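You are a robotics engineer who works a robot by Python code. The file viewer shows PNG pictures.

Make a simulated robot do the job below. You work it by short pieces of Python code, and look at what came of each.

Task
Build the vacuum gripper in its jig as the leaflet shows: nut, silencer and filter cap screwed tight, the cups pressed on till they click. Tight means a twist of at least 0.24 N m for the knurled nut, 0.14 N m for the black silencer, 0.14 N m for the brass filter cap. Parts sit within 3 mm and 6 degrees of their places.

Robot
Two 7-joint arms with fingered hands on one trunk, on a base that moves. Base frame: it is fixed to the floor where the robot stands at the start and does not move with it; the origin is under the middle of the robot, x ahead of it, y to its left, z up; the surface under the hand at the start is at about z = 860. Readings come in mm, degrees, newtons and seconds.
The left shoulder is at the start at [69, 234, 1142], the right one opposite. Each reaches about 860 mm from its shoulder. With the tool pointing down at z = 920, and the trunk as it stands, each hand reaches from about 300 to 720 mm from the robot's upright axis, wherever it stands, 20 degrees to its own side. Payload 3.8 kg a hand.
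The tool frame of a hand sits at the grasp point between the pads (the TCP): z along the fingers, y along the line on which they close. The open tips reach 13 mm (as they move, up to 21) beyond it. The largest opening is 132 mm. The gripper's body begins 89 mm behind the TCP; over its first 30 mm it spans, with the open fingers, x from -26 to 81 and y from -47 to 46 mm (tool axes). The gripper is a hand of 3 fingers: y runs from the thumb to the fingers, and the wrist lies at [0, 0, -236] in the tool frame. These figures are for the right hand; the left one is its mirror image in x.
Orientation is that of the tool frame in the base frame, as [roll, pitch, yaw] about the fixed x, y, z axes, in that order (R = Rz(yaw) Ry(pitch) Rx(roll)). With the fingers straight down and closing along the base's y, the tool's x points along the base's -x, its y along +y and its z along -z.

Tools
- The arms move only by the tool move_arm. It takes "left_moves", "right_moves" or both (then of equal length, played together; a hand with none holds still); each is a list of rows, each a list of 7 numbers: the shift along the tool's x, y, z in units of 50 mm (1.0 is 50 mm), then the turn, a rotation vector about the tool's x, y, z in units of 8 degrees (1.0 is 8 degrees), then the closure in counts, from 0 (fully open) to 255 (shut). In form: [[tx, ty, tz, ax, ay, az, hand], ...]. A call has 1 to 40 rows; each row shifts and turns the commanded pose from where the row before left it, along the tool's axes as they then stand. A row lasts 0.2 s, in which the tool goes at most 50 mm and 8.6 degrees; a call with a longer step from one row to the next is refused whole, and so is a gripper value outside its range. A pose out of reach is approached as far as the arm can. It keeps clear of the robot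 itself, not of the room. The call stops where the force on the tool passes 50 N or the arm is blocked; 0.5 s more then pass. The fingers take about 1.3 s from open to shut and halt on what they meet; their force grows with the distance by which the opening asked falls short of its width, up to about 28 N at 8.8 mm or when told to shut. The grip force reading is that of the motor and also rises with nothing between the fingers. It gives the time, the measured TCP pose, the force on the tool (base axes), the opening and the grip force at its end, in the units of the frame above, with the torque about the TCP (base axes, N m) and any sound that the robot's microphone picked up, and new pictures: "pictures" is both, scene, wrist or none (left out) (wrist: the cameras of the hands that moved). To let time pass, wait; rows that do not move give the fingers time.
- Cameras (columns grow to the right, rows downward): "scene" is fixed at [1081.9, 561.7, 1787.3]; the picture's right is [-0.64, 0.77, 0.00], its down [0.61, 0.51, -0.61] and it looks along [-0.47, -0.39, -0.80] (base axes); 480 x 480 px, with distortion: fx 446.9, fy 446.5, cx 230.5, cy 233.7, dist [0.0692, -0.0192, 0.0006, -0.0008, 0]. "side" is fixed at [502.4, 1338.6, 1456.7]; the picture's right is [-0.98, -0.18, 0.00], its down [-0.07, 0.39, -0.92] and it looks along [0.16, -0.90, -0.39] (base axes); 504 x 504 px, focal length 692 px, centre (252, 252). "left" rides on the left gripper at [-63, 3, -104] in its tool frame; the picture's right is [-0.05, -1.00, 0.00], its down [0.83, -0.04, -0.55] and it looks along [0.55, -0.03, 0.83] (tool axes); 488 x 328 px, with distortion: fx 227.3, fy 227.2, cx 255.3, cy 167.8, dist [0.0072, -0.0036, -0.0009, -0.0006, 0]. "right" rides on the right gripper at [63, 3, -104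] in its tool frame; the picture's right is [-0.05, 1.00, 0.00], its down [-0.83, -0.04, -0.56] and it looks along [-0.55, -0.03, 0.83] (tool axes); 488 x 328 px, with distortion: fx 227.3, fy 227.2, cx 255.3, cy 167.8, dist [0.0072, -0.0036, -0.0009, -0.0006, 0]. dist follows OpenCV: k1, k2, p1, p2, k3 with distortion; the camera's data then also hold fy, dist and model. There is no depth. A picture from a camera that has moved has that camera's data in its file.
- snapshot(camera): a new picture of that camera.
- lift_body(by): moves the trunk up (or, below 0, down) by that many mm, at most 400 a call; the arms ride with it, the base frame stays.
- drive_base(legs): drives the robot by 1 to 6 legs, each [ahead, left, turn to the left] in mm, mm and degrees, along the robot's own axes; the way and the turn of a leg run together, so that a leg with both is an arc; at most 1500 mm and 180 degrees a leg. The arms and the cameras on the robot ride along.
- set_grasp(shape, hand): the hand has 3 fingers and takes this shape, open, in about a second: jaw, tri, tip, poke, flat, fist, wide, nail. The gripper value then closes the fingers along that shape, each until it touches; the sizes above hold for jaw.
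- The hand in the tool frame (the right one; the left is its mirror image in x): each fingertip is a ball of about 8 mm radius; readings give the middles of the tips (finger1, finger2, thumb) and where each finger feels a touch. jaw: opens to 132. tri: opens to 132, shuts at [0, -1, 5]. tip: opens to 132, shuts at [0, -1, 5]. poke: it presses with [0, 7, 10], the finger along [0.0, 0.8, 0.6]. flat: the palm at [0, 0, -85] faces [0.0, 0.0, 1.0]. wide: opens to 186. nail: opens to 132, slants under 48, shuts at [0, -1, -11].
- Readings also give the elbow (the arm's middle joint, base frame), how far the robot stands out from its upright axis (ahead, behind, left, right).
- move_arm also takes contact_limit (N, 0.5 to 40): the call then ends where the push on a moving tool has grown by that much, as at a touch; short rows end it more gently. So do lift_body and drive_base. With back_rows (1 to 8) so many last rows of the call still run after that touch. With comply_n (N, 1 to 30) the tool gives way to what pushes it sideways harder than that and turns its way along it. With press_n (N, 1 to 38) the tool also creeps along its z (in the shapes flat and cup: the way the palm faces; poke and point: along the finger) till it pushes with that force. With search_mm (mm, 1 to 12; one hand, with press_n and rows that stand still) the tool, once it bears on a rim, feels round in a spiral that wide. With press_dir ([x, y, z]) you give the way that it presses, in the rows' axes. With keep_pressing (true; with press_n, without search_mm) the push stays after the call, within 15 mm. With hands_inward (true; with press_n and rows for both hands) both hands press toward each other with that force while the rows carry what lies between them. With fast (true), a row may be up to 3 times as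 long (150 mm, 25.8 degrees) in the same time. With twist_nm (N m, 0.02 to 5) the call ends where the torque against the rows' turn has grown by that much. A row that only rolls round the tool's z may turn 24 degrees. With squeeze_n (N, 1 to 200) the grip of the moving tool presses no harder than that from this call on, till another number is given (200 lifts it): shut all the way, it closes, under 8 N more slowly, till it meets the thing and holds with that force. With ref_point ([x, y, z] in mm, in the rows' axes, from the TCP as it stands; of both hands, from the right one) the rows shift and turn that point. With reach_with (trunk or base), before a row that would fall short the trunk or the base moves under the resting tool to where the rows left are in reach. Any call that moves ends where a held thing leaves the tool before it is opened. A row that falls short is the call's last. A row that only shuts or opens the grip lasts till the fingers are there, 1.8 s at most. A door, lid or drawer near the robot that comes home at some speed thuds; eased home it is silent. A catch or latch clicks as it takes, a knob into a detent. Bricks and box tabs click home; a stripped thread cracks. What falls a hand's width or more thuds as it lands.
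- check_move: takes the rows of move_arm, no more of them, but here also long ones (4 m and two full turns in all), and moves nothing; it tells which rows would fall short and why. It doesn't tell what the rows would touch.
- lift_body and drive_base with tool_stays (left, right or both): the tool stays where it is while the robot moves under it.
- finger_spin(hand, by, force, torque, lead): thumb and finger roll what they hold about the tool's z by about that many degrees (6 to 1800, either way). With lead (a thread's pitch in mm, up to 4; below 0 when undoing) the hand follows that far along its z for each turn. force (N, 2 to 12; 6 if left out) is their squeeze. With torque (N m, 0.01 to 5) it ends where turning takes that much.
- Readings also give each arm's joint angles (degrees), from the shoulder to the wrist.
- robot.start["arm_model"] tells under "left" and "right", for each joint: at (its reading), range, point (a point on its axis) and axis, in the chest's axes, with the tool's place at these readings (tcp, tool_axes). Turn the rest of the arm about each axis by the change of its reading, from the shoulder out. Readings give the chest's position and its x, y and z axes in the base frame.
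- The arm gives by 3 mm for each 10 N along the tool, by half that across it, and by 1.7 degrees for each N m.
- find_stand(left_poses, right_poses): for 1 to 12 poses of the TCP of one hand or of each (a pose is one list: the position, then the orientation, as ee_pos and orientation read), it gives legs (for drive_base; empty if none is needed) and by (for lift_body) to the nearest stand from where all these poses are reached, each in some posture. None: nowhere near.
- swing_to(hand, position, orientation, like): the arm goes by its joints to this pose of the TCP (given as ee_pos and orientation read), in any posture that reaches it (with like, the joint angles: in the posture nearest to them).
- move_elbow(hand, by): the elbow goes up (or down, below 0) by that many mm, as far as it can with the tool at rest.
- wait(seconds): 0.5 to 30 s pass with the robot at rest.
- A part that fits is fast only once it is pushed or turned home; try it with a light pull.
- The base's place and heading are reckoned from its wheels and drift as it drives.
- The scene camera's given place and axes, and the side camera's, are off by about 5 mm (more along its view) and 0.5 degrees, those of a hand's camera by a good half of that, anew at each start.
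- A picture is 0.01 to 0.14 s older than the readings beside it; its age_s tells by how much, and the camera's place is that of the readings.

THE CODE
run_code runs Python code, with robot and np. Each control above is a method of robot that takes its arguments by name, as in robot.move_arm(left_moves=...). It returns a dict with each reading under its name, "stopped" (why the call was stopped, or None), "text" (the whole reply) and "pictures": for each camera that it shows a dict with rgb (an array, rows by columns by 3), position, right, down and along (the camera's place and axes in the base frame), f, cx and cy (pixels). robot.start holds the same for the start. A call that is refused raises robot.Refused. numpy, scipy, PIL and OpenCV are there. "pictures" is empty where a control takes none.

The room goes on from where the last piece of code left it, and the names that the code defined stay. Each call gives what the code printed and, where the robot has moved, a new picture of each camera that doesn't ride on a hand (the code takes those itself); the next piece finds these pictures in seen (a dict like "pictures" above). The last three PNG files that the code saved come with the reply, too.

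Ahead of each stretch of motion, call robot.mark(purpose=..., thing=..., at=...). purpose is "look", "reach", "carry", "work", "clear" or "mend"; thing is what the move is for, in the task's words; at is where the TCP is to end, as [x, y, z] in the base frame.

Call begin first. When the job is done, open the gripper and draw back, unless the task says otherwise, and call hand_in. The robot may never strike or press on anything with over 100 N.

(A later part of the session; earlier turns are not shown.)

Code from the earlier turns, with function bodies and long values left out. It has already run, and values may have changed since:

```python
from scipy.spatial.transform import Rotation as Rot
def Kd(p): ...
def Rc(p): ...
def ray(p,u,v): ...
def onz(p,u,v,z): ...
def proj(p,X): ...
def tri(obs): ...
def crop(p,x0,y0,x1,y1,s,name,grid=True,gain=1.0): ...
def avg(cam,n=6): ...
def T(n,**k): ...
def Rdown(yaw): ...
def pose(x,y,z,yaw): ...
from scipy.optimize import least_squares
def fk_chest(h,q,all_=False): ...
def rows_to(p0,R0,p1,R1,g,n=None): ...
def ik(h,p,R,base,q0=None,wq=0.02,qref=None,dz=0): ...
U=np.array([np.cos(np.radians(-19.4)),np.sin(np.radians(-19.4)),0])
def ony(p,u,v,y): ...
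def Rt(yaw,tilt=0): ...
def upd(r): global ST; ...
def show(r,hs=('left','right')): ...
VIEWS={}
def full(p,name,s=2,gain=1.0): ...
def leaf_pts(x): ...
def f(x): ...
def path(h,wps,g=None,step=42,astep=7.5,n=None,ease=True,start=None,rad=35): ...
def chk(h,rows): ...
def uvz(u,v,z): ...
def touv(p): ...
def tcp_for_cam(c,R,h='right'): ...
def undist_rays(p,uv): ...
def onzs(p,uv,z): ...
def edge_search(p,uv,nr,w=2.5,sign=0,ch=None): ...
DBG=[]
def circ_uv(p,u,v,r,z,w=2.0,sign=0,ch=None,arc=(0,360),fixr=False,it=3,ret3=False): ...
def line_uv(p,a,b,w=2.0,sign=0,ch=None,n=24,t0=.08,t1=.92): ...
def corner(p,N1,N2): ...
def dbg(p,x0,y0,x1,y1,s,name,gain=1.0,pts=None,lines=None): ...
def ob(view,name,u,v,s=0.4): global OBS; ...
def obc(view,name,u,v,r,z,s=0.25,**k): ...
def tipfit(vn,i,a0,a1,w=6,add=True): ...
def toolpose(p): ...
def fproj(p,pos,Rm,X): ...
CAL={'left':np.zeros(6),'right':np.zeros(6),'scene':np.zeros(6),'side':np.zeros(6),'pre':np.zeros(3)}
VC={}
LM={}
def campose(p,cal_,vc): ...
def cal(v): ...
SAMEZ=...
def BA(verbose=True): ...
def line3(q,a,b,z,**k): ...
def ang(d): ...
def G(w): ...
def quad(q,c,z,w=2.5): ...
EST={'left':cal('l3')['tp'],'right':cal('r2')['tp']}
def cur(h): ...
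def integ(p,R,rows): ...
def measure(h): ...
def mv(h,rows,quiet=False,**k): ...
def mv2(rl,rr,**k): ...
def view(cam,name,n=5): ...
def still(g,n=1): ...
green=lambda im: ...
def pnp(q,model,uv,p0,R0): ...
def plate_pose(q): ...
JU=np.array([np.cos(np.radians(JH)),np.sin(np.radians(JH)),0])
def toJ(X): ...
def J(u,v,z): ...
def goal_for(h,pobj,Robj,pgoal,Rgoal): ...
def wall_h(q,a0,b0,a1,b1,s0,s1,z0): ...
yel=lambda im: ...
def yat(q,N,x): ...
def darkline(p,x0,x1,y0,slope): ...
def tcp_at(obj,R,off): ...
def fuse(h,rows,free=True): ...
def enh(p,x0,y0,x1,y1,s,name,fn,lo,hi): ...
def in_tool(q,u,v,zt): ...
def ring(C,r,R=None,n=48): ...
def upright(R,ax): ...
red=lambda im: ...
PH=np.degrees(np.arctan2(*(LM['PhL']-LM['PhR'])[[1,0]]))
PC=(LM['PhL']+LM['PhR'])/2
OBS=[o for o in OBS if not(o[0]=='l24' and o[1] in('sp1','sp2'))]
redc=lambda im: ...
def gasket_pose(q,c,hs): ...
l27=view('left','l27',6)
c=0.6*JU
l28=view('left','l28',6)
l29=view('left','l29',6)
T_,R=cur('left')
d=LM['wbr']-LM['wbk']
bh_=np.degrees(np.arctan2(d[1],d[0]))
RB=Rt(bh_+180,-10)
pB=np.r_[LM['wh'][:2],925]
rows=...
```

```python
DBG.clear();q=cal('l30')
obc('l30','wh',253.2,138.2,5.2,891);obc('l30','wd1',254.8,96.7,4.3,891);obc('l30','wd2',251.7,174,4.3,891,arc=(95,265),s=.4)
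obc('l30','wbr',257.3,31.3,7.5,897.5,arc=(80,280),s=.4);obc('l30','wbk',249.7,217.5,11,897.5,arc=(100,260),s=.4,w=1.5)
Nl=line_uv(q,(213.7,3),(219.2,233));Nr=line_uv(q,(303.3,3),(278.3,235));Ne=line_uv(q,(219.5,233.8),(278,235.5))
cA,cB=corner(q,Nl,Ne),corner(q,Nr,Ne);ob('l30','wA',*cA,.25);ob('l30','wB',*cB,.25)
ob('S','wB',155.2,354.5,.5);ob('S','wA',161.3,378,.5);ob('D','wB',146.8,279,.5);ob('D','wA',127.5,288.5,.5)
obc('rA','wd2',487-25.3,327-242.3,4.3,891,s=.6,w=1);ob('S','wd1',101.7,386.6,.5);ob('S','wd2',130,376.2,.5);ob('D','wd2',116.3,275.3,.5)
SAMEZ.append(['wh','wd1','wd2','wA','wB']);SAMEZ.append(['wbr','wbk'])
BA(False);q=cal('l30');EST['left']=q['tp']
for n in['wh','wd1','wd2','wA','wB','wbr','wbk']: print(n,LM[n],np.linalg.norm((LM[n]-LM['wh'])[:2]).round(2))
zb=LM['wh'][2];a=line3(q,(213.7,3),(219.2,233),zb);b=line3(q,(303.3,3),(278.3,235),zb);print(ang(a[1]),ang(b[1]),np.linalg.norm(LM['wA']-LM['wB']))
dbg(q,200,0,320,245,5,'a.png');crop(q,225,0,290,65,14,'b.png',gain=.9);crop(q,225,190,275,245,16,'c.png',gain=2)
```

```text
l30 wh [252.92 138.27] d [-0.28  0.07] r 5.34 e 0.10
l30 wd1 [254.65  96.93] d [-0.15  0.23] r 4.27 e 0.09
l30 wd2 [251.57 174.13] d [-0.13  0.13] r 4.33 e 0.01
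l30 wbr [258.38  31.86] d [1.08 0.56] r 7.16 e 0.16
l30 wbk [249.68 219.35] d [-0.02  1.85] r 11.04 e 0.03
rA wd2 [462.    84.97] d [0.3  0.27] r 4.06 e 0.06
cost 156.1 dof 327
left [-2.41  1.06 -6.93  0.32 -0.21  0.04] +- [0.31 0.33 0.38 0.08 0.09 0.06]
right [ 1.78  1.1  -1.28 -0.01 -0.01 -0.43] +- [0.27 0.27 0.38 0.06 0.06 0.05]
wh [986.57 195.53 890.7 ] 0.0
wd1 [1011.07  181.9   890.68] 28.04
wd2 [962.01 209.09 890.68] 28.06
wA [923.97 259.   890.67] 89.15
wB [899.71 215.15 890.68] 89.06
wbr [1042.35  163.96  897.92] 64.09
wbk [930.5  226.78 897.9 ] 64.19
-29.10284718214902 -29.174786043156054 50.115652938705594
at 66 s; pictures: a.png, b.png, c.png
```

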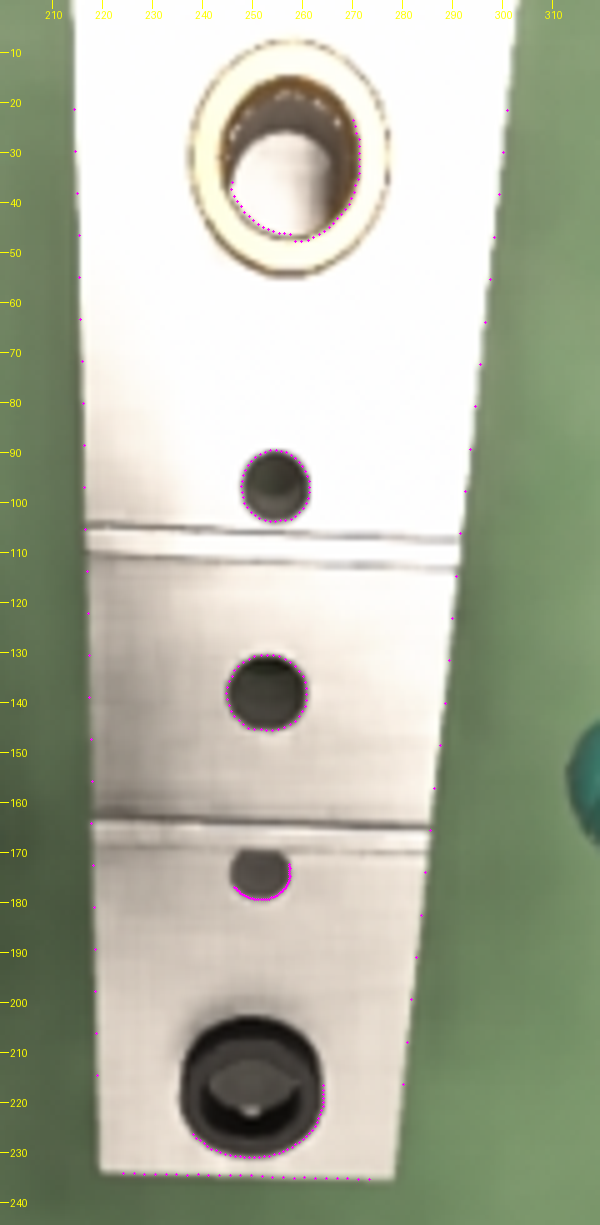

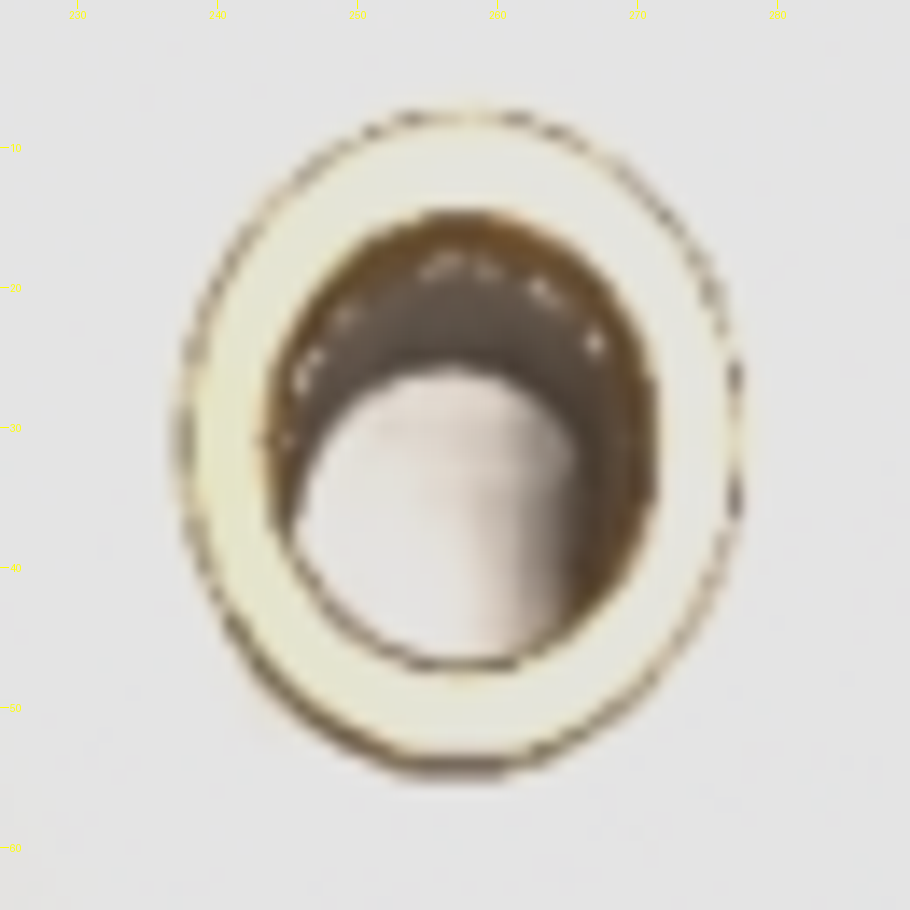

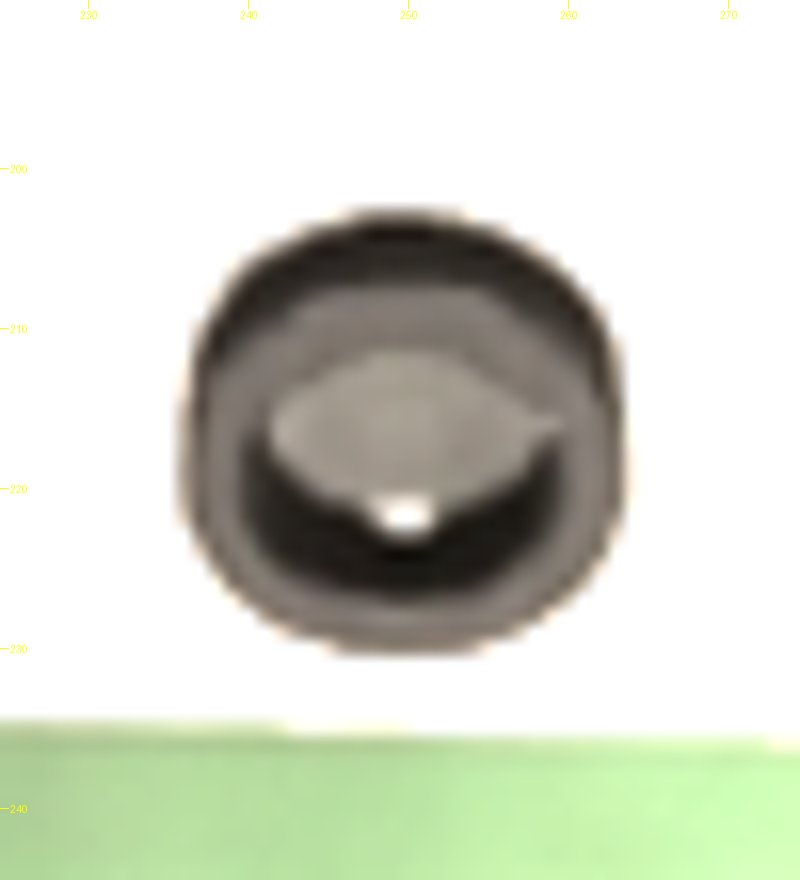

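```python
bh_=-29.14;RB=Rt(bh_+180,-10)
pB=tcp_at(np.r_[LM['wh'][:2],881.0],RB,[0,0.3,4.6]);print(pB)
mv('left',path('left',[(pB,RB)],step=14),quiet=True)
robot.mark(purpose='carry',thing='white block',at=[619.8,92.7,912])
mv('left',still(255,1),squeeze_n=200)
l31=view('left','l31',6);full(l31,'b.png',3)
```

```text
[985.73 195.66 885.53]
stopped: None | clock 68.7
left pos [986.8, 198.3, 886.2] ori [179.8, 10.2, 150.7] F [0.6, 0.0, 0.2] M [0.01, -0.01, 0.02] w 48.6 g 25.1
   tips [[-11.9, 30.1, 5.1], [12.0, 28.8, 5.4], [0.5, -35.8, 3.9]] q [97.1, 54.6, -71.7, 47.1, -90.8, 77.7, -78.7]
   extra {'left_mean force': [0.01, -0.17, 0.06], 'left_touch': [None, [10.8, 22.1, 5.4], [-0.1, -27.8, 4.2]], 'right_mean force': [0.03, 0.04, -0.11], "left joints allow a turn about the tool's z of": [90.0, -250.0]}
   est [986.64 197.59 886.2 ] [179.82  10.11 150.69] innov [0.18 0.62 1.22] [-0.07 -0.14 -0.06] 0.35
at 69 s; pictures: scene, side, b.png
```

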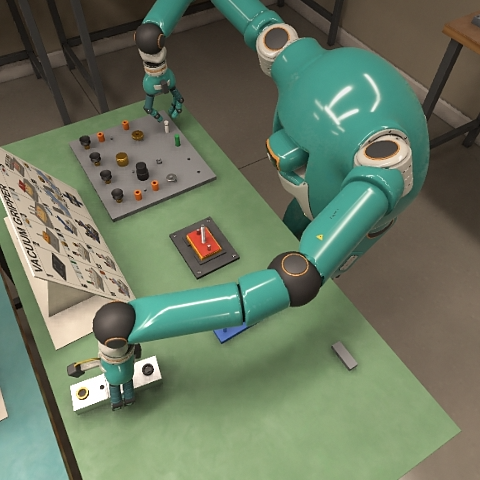

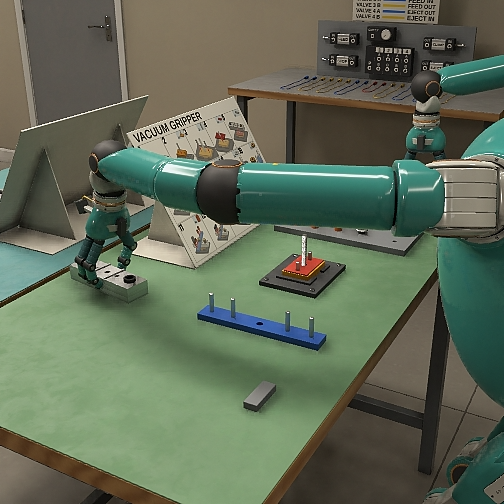

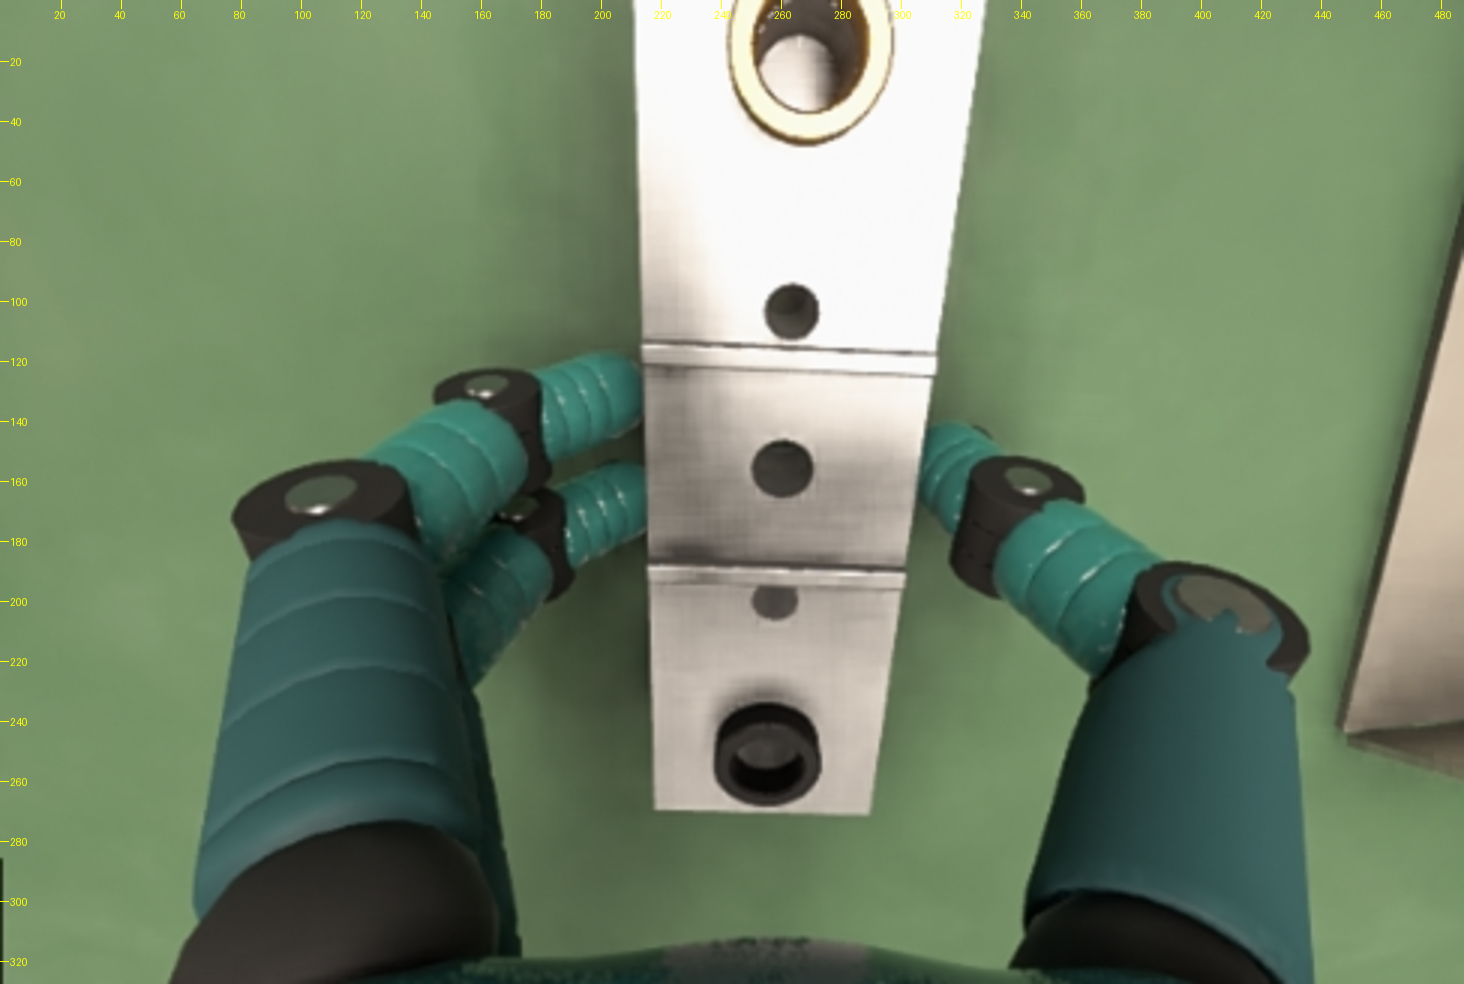

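```python
mv('left',still(255,2))
```

```text
stopped: None | clock 69.3
left pos [986.6, 197.8, 885.7] ori [179.8, 10.2, 150.7] F [-0.3, -0.5, -0.6] M [0.07, -0.05, 0.05] w 45.1 g 27.8
   tips [[-12.2, 28.4, 4.6], [11.8, 27.8, 4.6], [-0.2, -33.4, 3.6]] q [97.1, 54.6, -71.7, 47.1, -90.9, 77.6, -78.6]
   extra {'left_mean force': [-0.23, -0.04, 0.28], 'left_touch': [[-12.0, 23.4, 4.8], [11.6, 22.8, 5.5], [0.0, -27.2, 3.7]], 'right_mean force': [0.21, -0.08, -0.12], "left joints allow a turn about the tool's z of": [90.0, -250.0]}
   est [986.66 197.65 886.11] [179.8   10.13 150.69] innov [ 0.06  0.19 -0.25] [ 0.01 -0.09  0.  ] 0.35
at 69 s; pictures: scene, side
```

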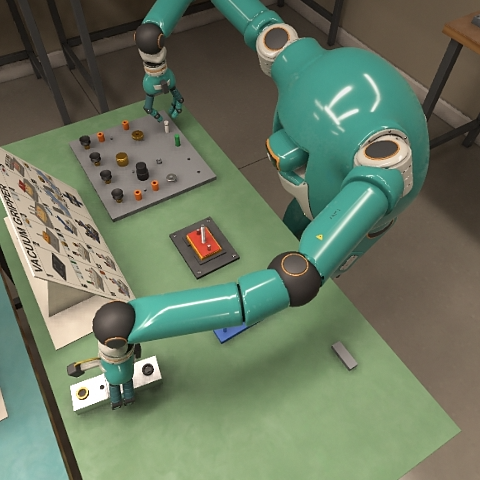

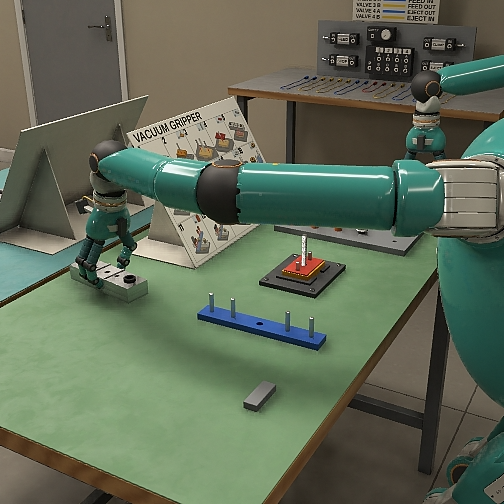

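```python
T_,R=cur('left');RBj=Rt(PH,-10)
pJ=tcp_at(np.r_[PC[:2],981],RBj,[0,-2.6,4.6]);print(pJ)
rows=path('left',[(T_+[0,0,20],None)],n=2,ease=False)
rows+=path('left',[(T_+[0,0,55]-15*U,None),(uvz(700,470,990),Rt(122,-10)),(pJ+[0,0,26],RBj),(pJ,None)],step=34,astep=7,rad=22,start=(T_+[0,0,20],R))
if chk('left',rows): mv('left',rows)
l32=view('left','l32',8);full(l32,'b.png',3);D32=view('side','D32',8);S32=view('scene','S32',8)
```

```text
[622.55  92.61 985.53]
17 rows: every row is in reach
left fingertips at the last pose, as now bent (base frame): [[646.0, 69.0, 983.0], [654.0, 92.0, 979.0], [592.0, 101.0, 983.0]]
stopped: None | clock 73.2
left pos [623.9, 92.7, 986.5] ori [-179.8, 10.1, 71.3] F [-0.6, -0.1, -6.7] M [-0.01, -0.01, 0.0] w 45.1 g 28.3
   tips [[-12.2, 28.4, 4.6], [11.8, 27.8, 4.6], [-0.2, -33.4, 3.6]] q [105.3, 63.2, -64.8, 119.0, -77.8, 84.9, -91.4]
   extra {'left_touch': [[-11.7, 23.4, 4.3], [10.8, 23.0, 4.6], [0.4, -27.5, 4.5]], "left joints allow a turn about the tool's z of": [80.0, -270.0]}
   est [624.16  92.79 986.11] [-179.83   10.01   71.28] innov [1.79 0.19 0.64] [0.05 0.18 0.31] 0.9
at 73 s; pictures: scene, side, b.png
```

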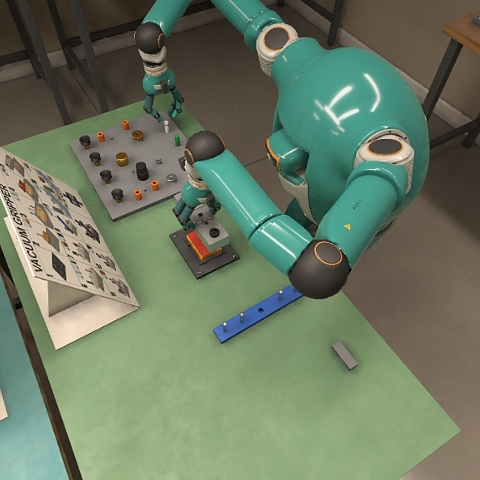

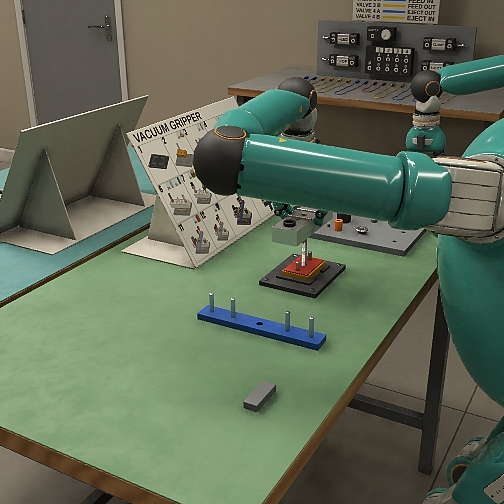

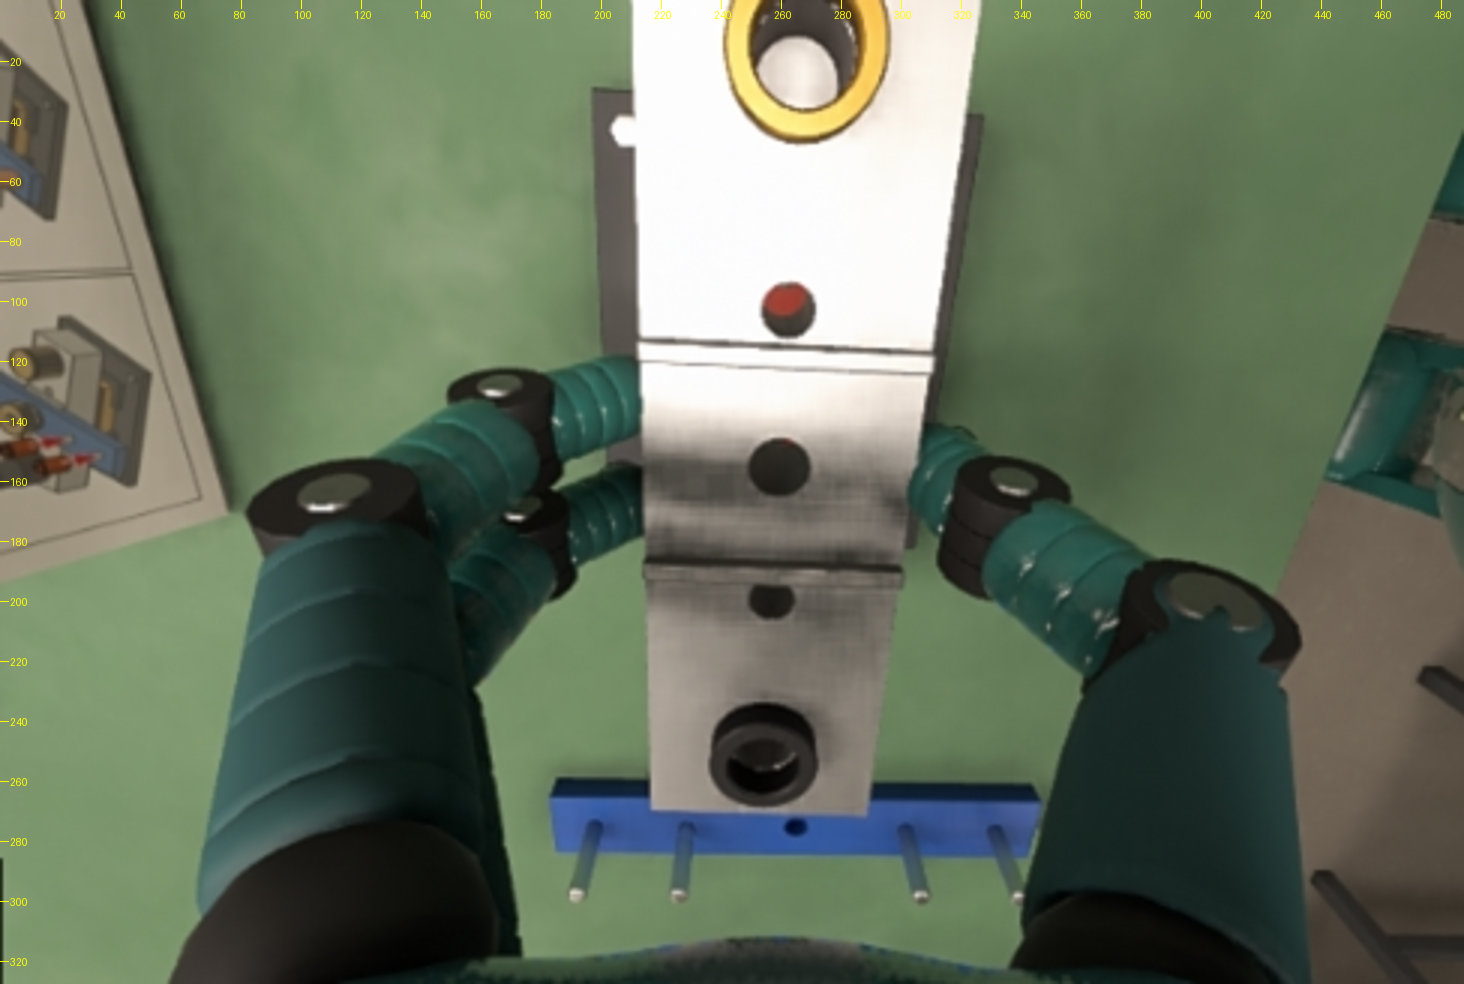

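```python
DBG.clear();q=cal('l32')
def cornerfit(q,a,c,b,ch=green,w=1.5,n=10): return corner(q,line_uv(q,a,c,w,ch=ch,n=n,t1=.85),line_uv(q,c,b,w,ch=ch,n=n,t0=.15))
ob('l32','jD',*cornerfit(q,(199.3,110),(196.7,29),(208,29.7)),.3);ob('l32','jA',*cornerfit(q,(323,37.6),(327.5,37.8),(312.5,130)),.35);ob('l32','jB',305,182.3,.5)
obc('l32','bh',264.5,275.3,5.4,872,s=.3,w=1.3)
for n,uv in[('p4',(191.5,298)),('p3',(225.5,298.3)),('p2',(306.5,298.5))]: ob('l32',n,*uv,.6)
print([o for o in OBS if o[0]=='l32'])
BA(False);print(VC['l32'])
def block_obs(q,dx=0):
    T_,R=q['tp'];z=T_[2]+4.6
    uv=[circ_uv(q,259+dx,155.3,5.3,z)[0],circ_uv(q,262.2+dx,102.8,4.3,z,arc=(0,360))[0]]
    Nl=line_uv(q,(210+dx,3),(212+dx,108),n=30);Nl2=line_uv(q,(214.3+dx,197),(216.3+dx,268));Nr=line_uv(q,(326+dx,3),(311+dx,113),n=30);Nr2=line_uv(q,(298.5+dx,198),(288.3+dx,270));Ne=line_uv(q,(217+dx,269.5),(288+dx,271.5))
    E=[DBG[-k][1] for k in(5,4,3,2,1)]
    return uv,E
def block_pose(q,uv,E,p0,R0,wR=0.3):
    rs=[undist_rays(q,e) for e in E];o=q['position']
    def f(x):
        p=p0+x[:3];R=Rot.from_rotvec(np.radians(x[3:]))*R0;res=[(proj(q,p+R.apply([[0,0,0],[28.05,0,0]]))-np.array(uv)).ravel()*3]
        for r_,(a,d) in zip(rs,[([0,25.05,0],[1,0,0])]*2+[([0,-25.05,0],[1,0,0])]*2+[([-85.5,0,0],[0,1,0])]):
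            N=np.cross(p+R.apply(a)-o,R.apply(d));N/=np.linalg.norm(N);res.append(r_@N*227)
        res.append(x[3:5]*wR);return np.concatenate(res)
    s=least_squares(f,np.zeros(6),loss='soft_l1',f_scale=.3);return p0+s.x[:3],Rot.from_rotvec(np.radians(s.x[3:]))*R0,np.sqrt((s.fun**2).mean())
for v,dx,hd in[('l31',1.2,bh_),('l32',0,PH-180)]:
    q=cal(v);T_,R=q['tp'];uv,E=block_obs(q,dx);pp,Rp,e=block_pose(q,uv,E,T_+[0,0,4.6],Rot.from_euler('z',hd,degrees=True));print(v,pp,Rp.as_euler('xyz',degrees=True),e,R.inv().apply(pp-T_),(R.inv()*Rp).as_euler('xyz',degrees=True))
print(LM['wh'],LM['Pst'])
dbg(q,180,0,350,310,4,'a.png');crop(D32,260,200,340,290,10,'b.png',gain=1.2)
```

```text
l32 bh [264.88 275.17] d [ 0.38 -0.13] r 5.33 e 0.13
[('l32', 'jD', 196.45958636018827, 28.691109215408233, 0.3), ('l32', 'jA', 327.71900110505914, 37.569436927946185, 0.35), ('l32', 'jB', 305.0, 182.3, 0.5), ('l32', 'bh', 264.8807665028938, 275.16628411757074, 0.3), ('l32', 'p4', 191.5, 298.0, 0.6), ('l32', 'p3', 225.5, 298.3, 0.6), ('l32', 'p2', 306.5, 298.5, 0.6)]
cost 166.5 dof 341
left [-2.56  1.02 -7.01  0.3  -0.23  0.04] +- [0.3  0.32 0.37 0.08 0.08 0.06]
right [ 1.64  1.04 -1.17 -0.03 -0.01 -0.44] +- [0.27 0.27 0.37 0.06 0.06 0.05]
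[-0.11 -0.59  0.36 -0.01  0.    0.01]
l31 [986.5  194.47 889.93] [ -0.3   -0.04 -29.05] 0.10286946356829975 [-2.04 -2.77 -3.44] [179.57 -10.07 179.77]
l32 [621.48  91.35 990.04] [  -0.58    0.57 -108.62] 0.19199463873917458 [-2.23 -2.17 -3.23] [179.61 -10.59 179.88]
[986.74 195.53 890.64] [620.05  92.84 951.71]
at 73 s; pictures: a.png, b.png
```

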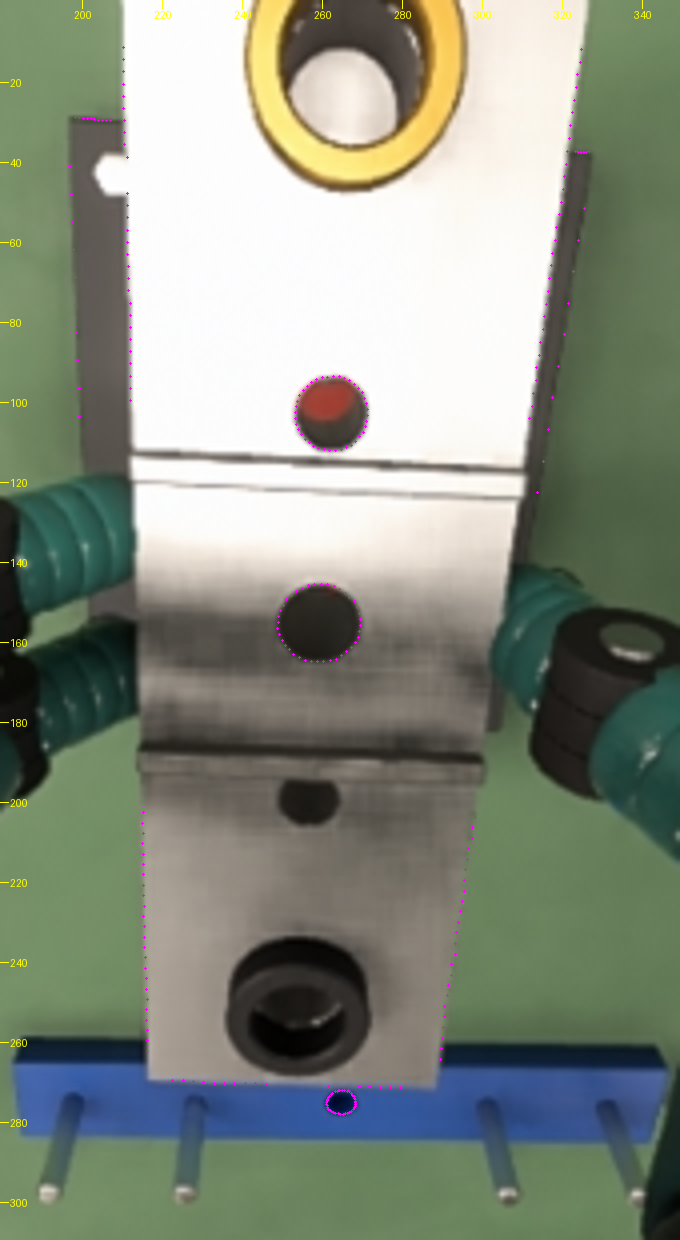

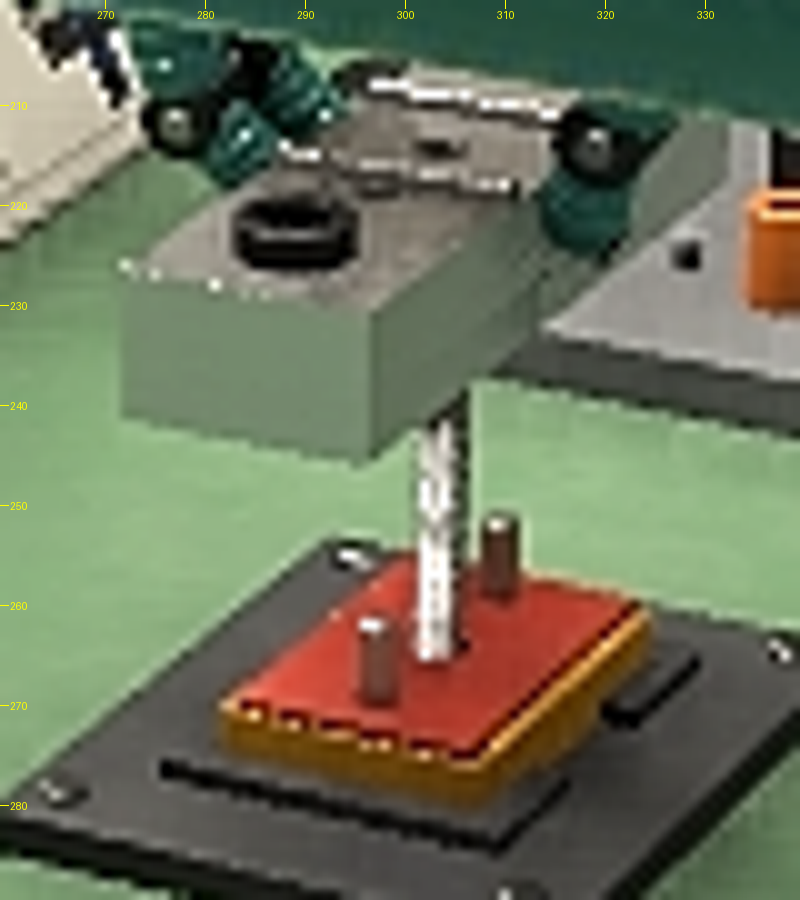

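```python
q=cal('l32');EST['left']=q['tp'];T_,R=q['tp']
bt=np.array([-2.2,-2.2,-3.3]);bR=Rot.from_euler('xyz',[179.7,-10.35,179.87],degrees=True)
Rbg=Rot.from_euler('z',PH-180,degrees=True)
Tg,Rg=goal_for('left',T_+R.apply(bt),R*bR,np.r_[LM['Pst'][:2],951.7+28.7+3],Rbg);print(Tg,Rg.as_euler('xyz',degrees=True))
mv('left',path('left',[(Tg+[0,0,3],Rg),(Tg,None)],n=3,ease=False,rad=1))
def localize(v,obs,sig=(.5,.5,.5,.06,.06,.06)):
    p=VIEWS[v];X=np.array([LM[o[0]] if isinstance(o[0],str) else o[0] for o in obs]);uv=np.array([o[1] for o in obs]);sg=np.array([o[2] for o in obs])
    def f(x):
        pos,Rm,_=campose(p,CAL,x);return np.r_[((fproj(p,pos,Rm,X)-uv)/sg[:,None]).ravel(),x/sig]
    s=least_squares(f,np.zeros(6),loss='soft_l1');VC[v]=s.x;print(v,'shift',s.x,'res',(s.fun[:-6].reshape(-1,2)*sg[:,None]).round(1).tolist());EST[p['cam']]=cal(v)['tp'];return cal(v)
def jigobs(v):
    q=cal(v);P_=lambda X:proj(q,X)[0];jA,jB,jC,jD=[LM[n] for n in('jA','jB','jC','jD')];mix=lambda a,b,t:a*(1-t)+b*t
    return [('jD',cornerfit(q,P_(mix(jD,jC,.45)),P_(jD),P_(mix(jD,jA,.09)),w=2),.3),('jA',cornerfit(q,P_(mix(jA,jD,.035)),P_(jA),P_(mix(jA,jB,.5)),w=2),.35),('bh',circ_uv(q,*P_(LM['bh']),5.4,872,w=1.5)[0],.3)]
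l33=view('left','l33',8);DBG.clear();q=localize('l33',jigobs('l33'));T_,R=q['tp']
uv,E=block_obs(q,0);pp,Rp,e=block_pose(q,uv,E,T_+[0,0,4.6],Rbg);print(R.inv().apply(pp-T_),(R.inv()*Rp).as_euler('xyz',degrees=True),e)
print('bottom - stud',T_+R.apply(bt)+(R*bR).apply([0,0,-28.7])-LM['Pst'],(R*bR).as_euler('xyz',degrees=True));dbg(q,180,0,350,310,4,'a.png')
```

```text
[622.66  93.6  979.77] [179.67  10.35  70.78]
stopped: None | clock 74.2
left pos [622.6, 91.5, 979.1] ori [179.9, 10.2, 70.8] F [-0.4, 0.5, -6.7] M [0.02, -0.04, -0.03] w 45.1 g 28.3
   tips [[-12.2, 28.4, 4.6], [11.8, 27.8, 4.6], [-0.2, -33.4, 3.6]] q [104.5, 63.2, -65.0, 119.9, -79.0, 84.1, -91.4]
   extra {'left_touch': [[-12.9, 22.9, 4.2], [11.1, 23.1, 4.5], [-0.5, -27.3, 3.6]], "left joints allow a turn about the tool's z of": [80.0, -270.0]}
   est [622.33  91.6  978.71] [179.85  10.17  70.77] innov [-0.33 -1.99 -1.06] [ 0.23  0.11 -0.05] 1.0
l33 shift [ 0.16  0.48 -0.02  0.02 -0.01  0.03] res [[0.0, 0.3], [-0.1, -0.3], [0.0, 0.1]]
[-2.2  -2.19 -3.13] [179.73 -10.48 179.89] 0.16653490284345215
bottom - stud [-0.21 -1.41  1.91] [  -0.18    0.2  -109.05]
at 74 s; pictures: scene, side, a.png
```

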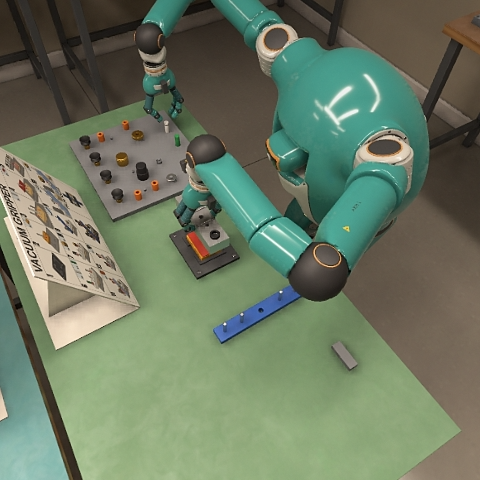

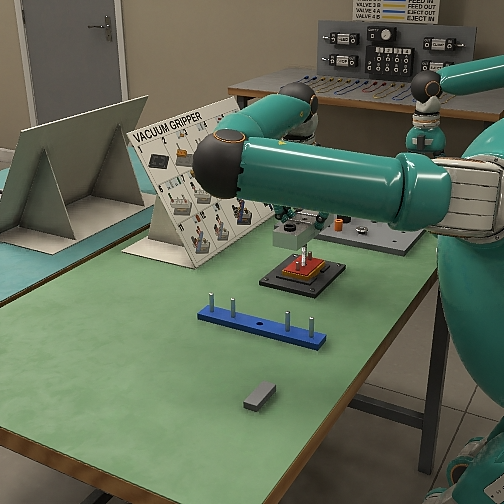

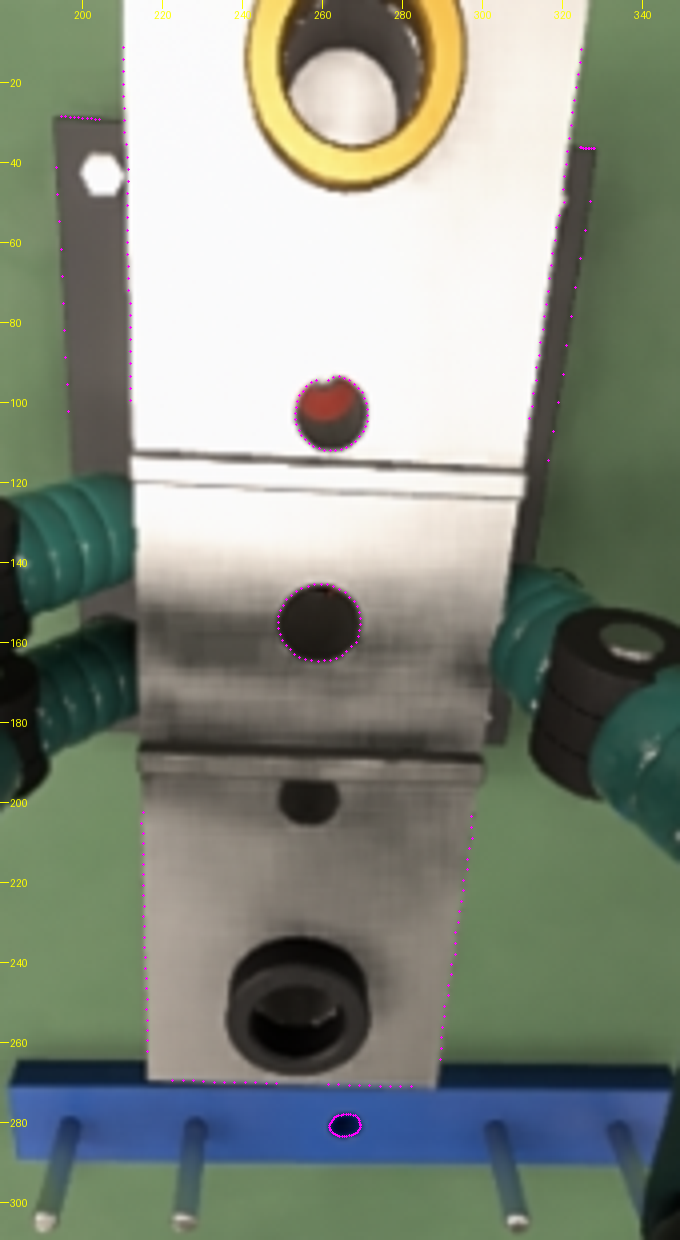

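```python
T_,R=cur('left');c=np.array([0.2,1.35,0])
robot.mark(purpose='work',thing='white block',at=[T_[0],T_[1]+1.3,912])
rows=path('left',[(T_+c,None)],n=1)+path('left',[(T_+c+[0,0,-45],None)],step=5,ease=False,start=(T_+c,R))
r=mv('left',rows,contact_limit=5)
l34=view('left','l34',8);DBG.clear();full(l34,'a.png',3)
```

```text
stopped: None | clock 76.5
left pos [623.3, 92.7, 934.2] ori [179.9, 10.2, 70.8] F [-0.5, 0.8, -6.4] M [0.04, -0.04, 0.0] w 45.1 g 28.1
   tips [[-12.2, 28.4, 4.6], [11.8, 27.8, 4.6], [-0.2, -33.4, 3.6]] q [99.8, 62.3, -67.4, 121.2, -84.8, 80.8, -91.0]
   extra {'left_touch': [[-12.1, 23.2, 5.0], [11.2, 22.8, 4.0], [0.0, -26.8, 3.6]], "left joints allow a turn about the tool's z of": [80.0, -260.0]}
   est [622.94  92.73 934.63] [179.85  10.21  70.77] innov [ 0.27 -0.77  1.05] [-0.07  0.02 -0.03] 0.9
at 77 s; pictures: scene, side, a.png
```

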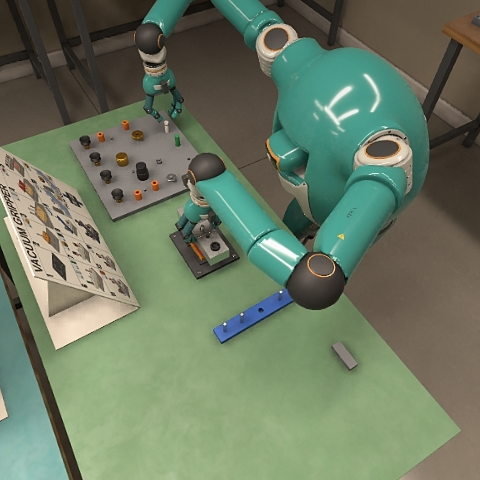

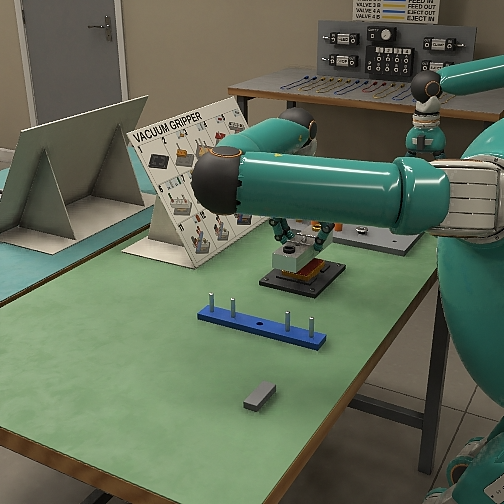

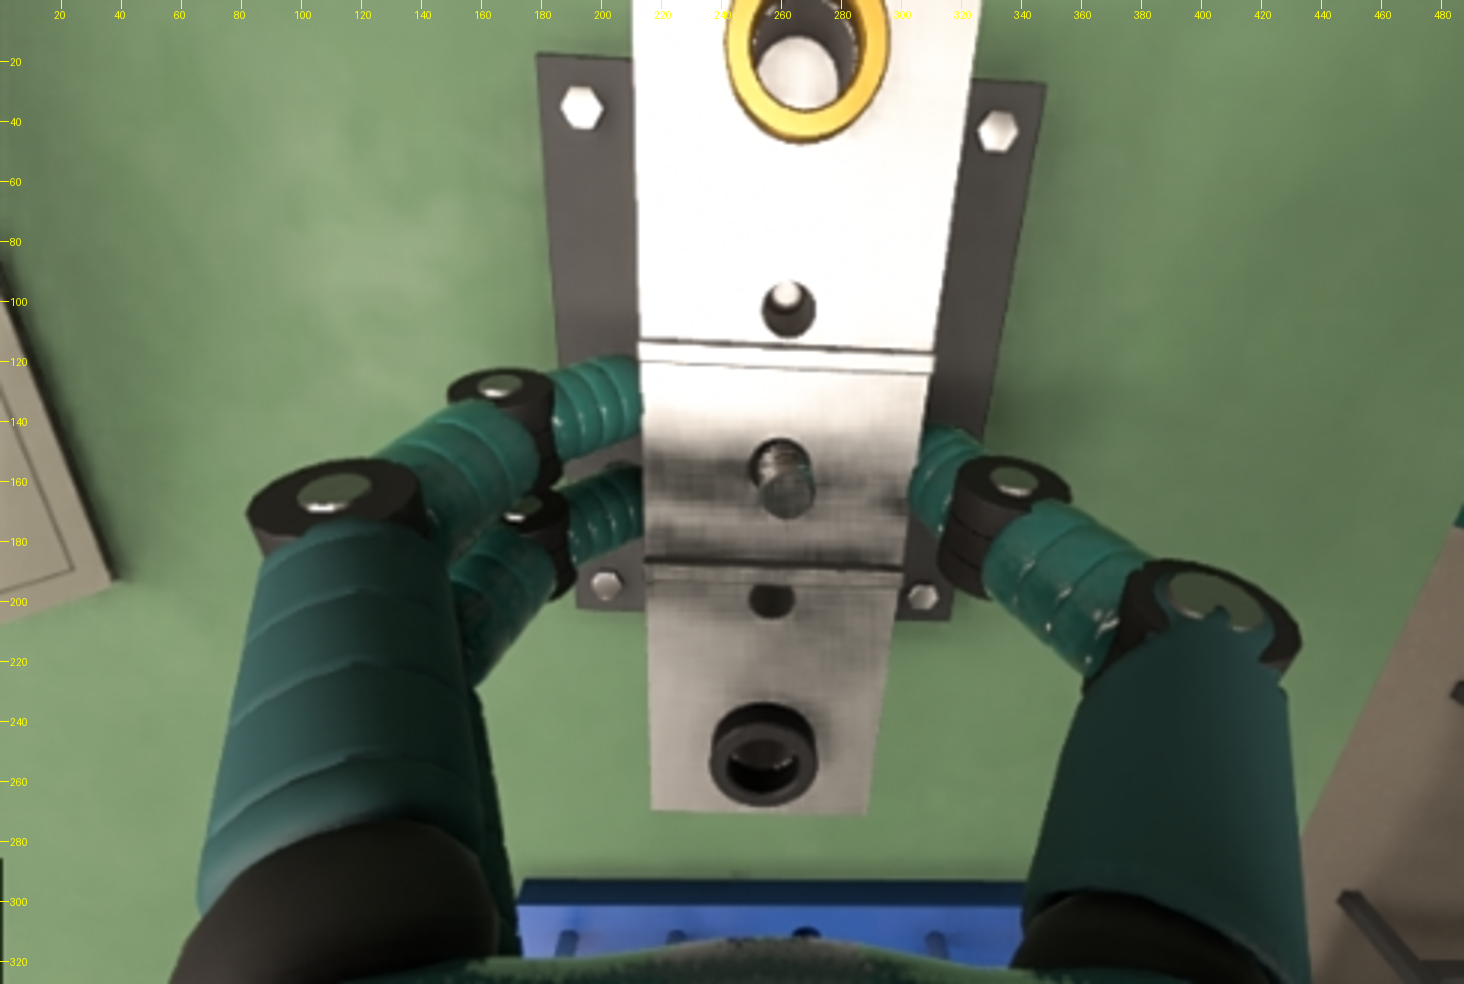

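```python
T_,R=cur('left');c=np.array([-0.4,0.4,0])
r=mv('left',path('left',[(np.r_[(T_+c)[:2],910],None)],step=4,ease=False),contact_limit=8)
l35=view('left','l35',8);DBG.clear();full(l35,'a.png',2);D35=view('side','D35',8);crop(D35,260,215,340,295,10,'b.png',gain=1.2)
```

```text
stopped: stopped in row 7 (left hand): the force on the tool changed by as much as was asked; the commanded pose now lies on the row's line, as far along as the tool got | clock 78.5
left pos [622.7, 94.3, 913.2] ori [179.8, 10.2, 70.8] F [-0.7, 0.4, -6.6] M [-0.01, -0.03, -0.02] w 44.9 g 28.5
   tips [[-12.2, 28.4, 4.6], [11.8, 27.8, 4.6], [-0.2, -33.4, 3.6]] q [98.7, 62.3, -69.6, 121.8, -87.3, 78.5, -90.9]
   extra {'left_touch': [[-12.3, 23.1, 4.6], [11.9, 23.1, 5.6], [0.2, -26.7, 3.7]], "left joints allow a turn about the tool's z of": [80.0, -260.0], 'stopped in row 7 (left hand)': "the force on the tool changed by as much as was asked; the commanded pose now lies on the row's line, as far along as the tool got"}
   est [623.04  94.05 913.79] [179.81  10.21  70.79] innov [0.5  0.92 3.79] [-0.01 -0.03  0.03] 1.0
at 79 s; pictures: scene, side, a.png, b.png
```

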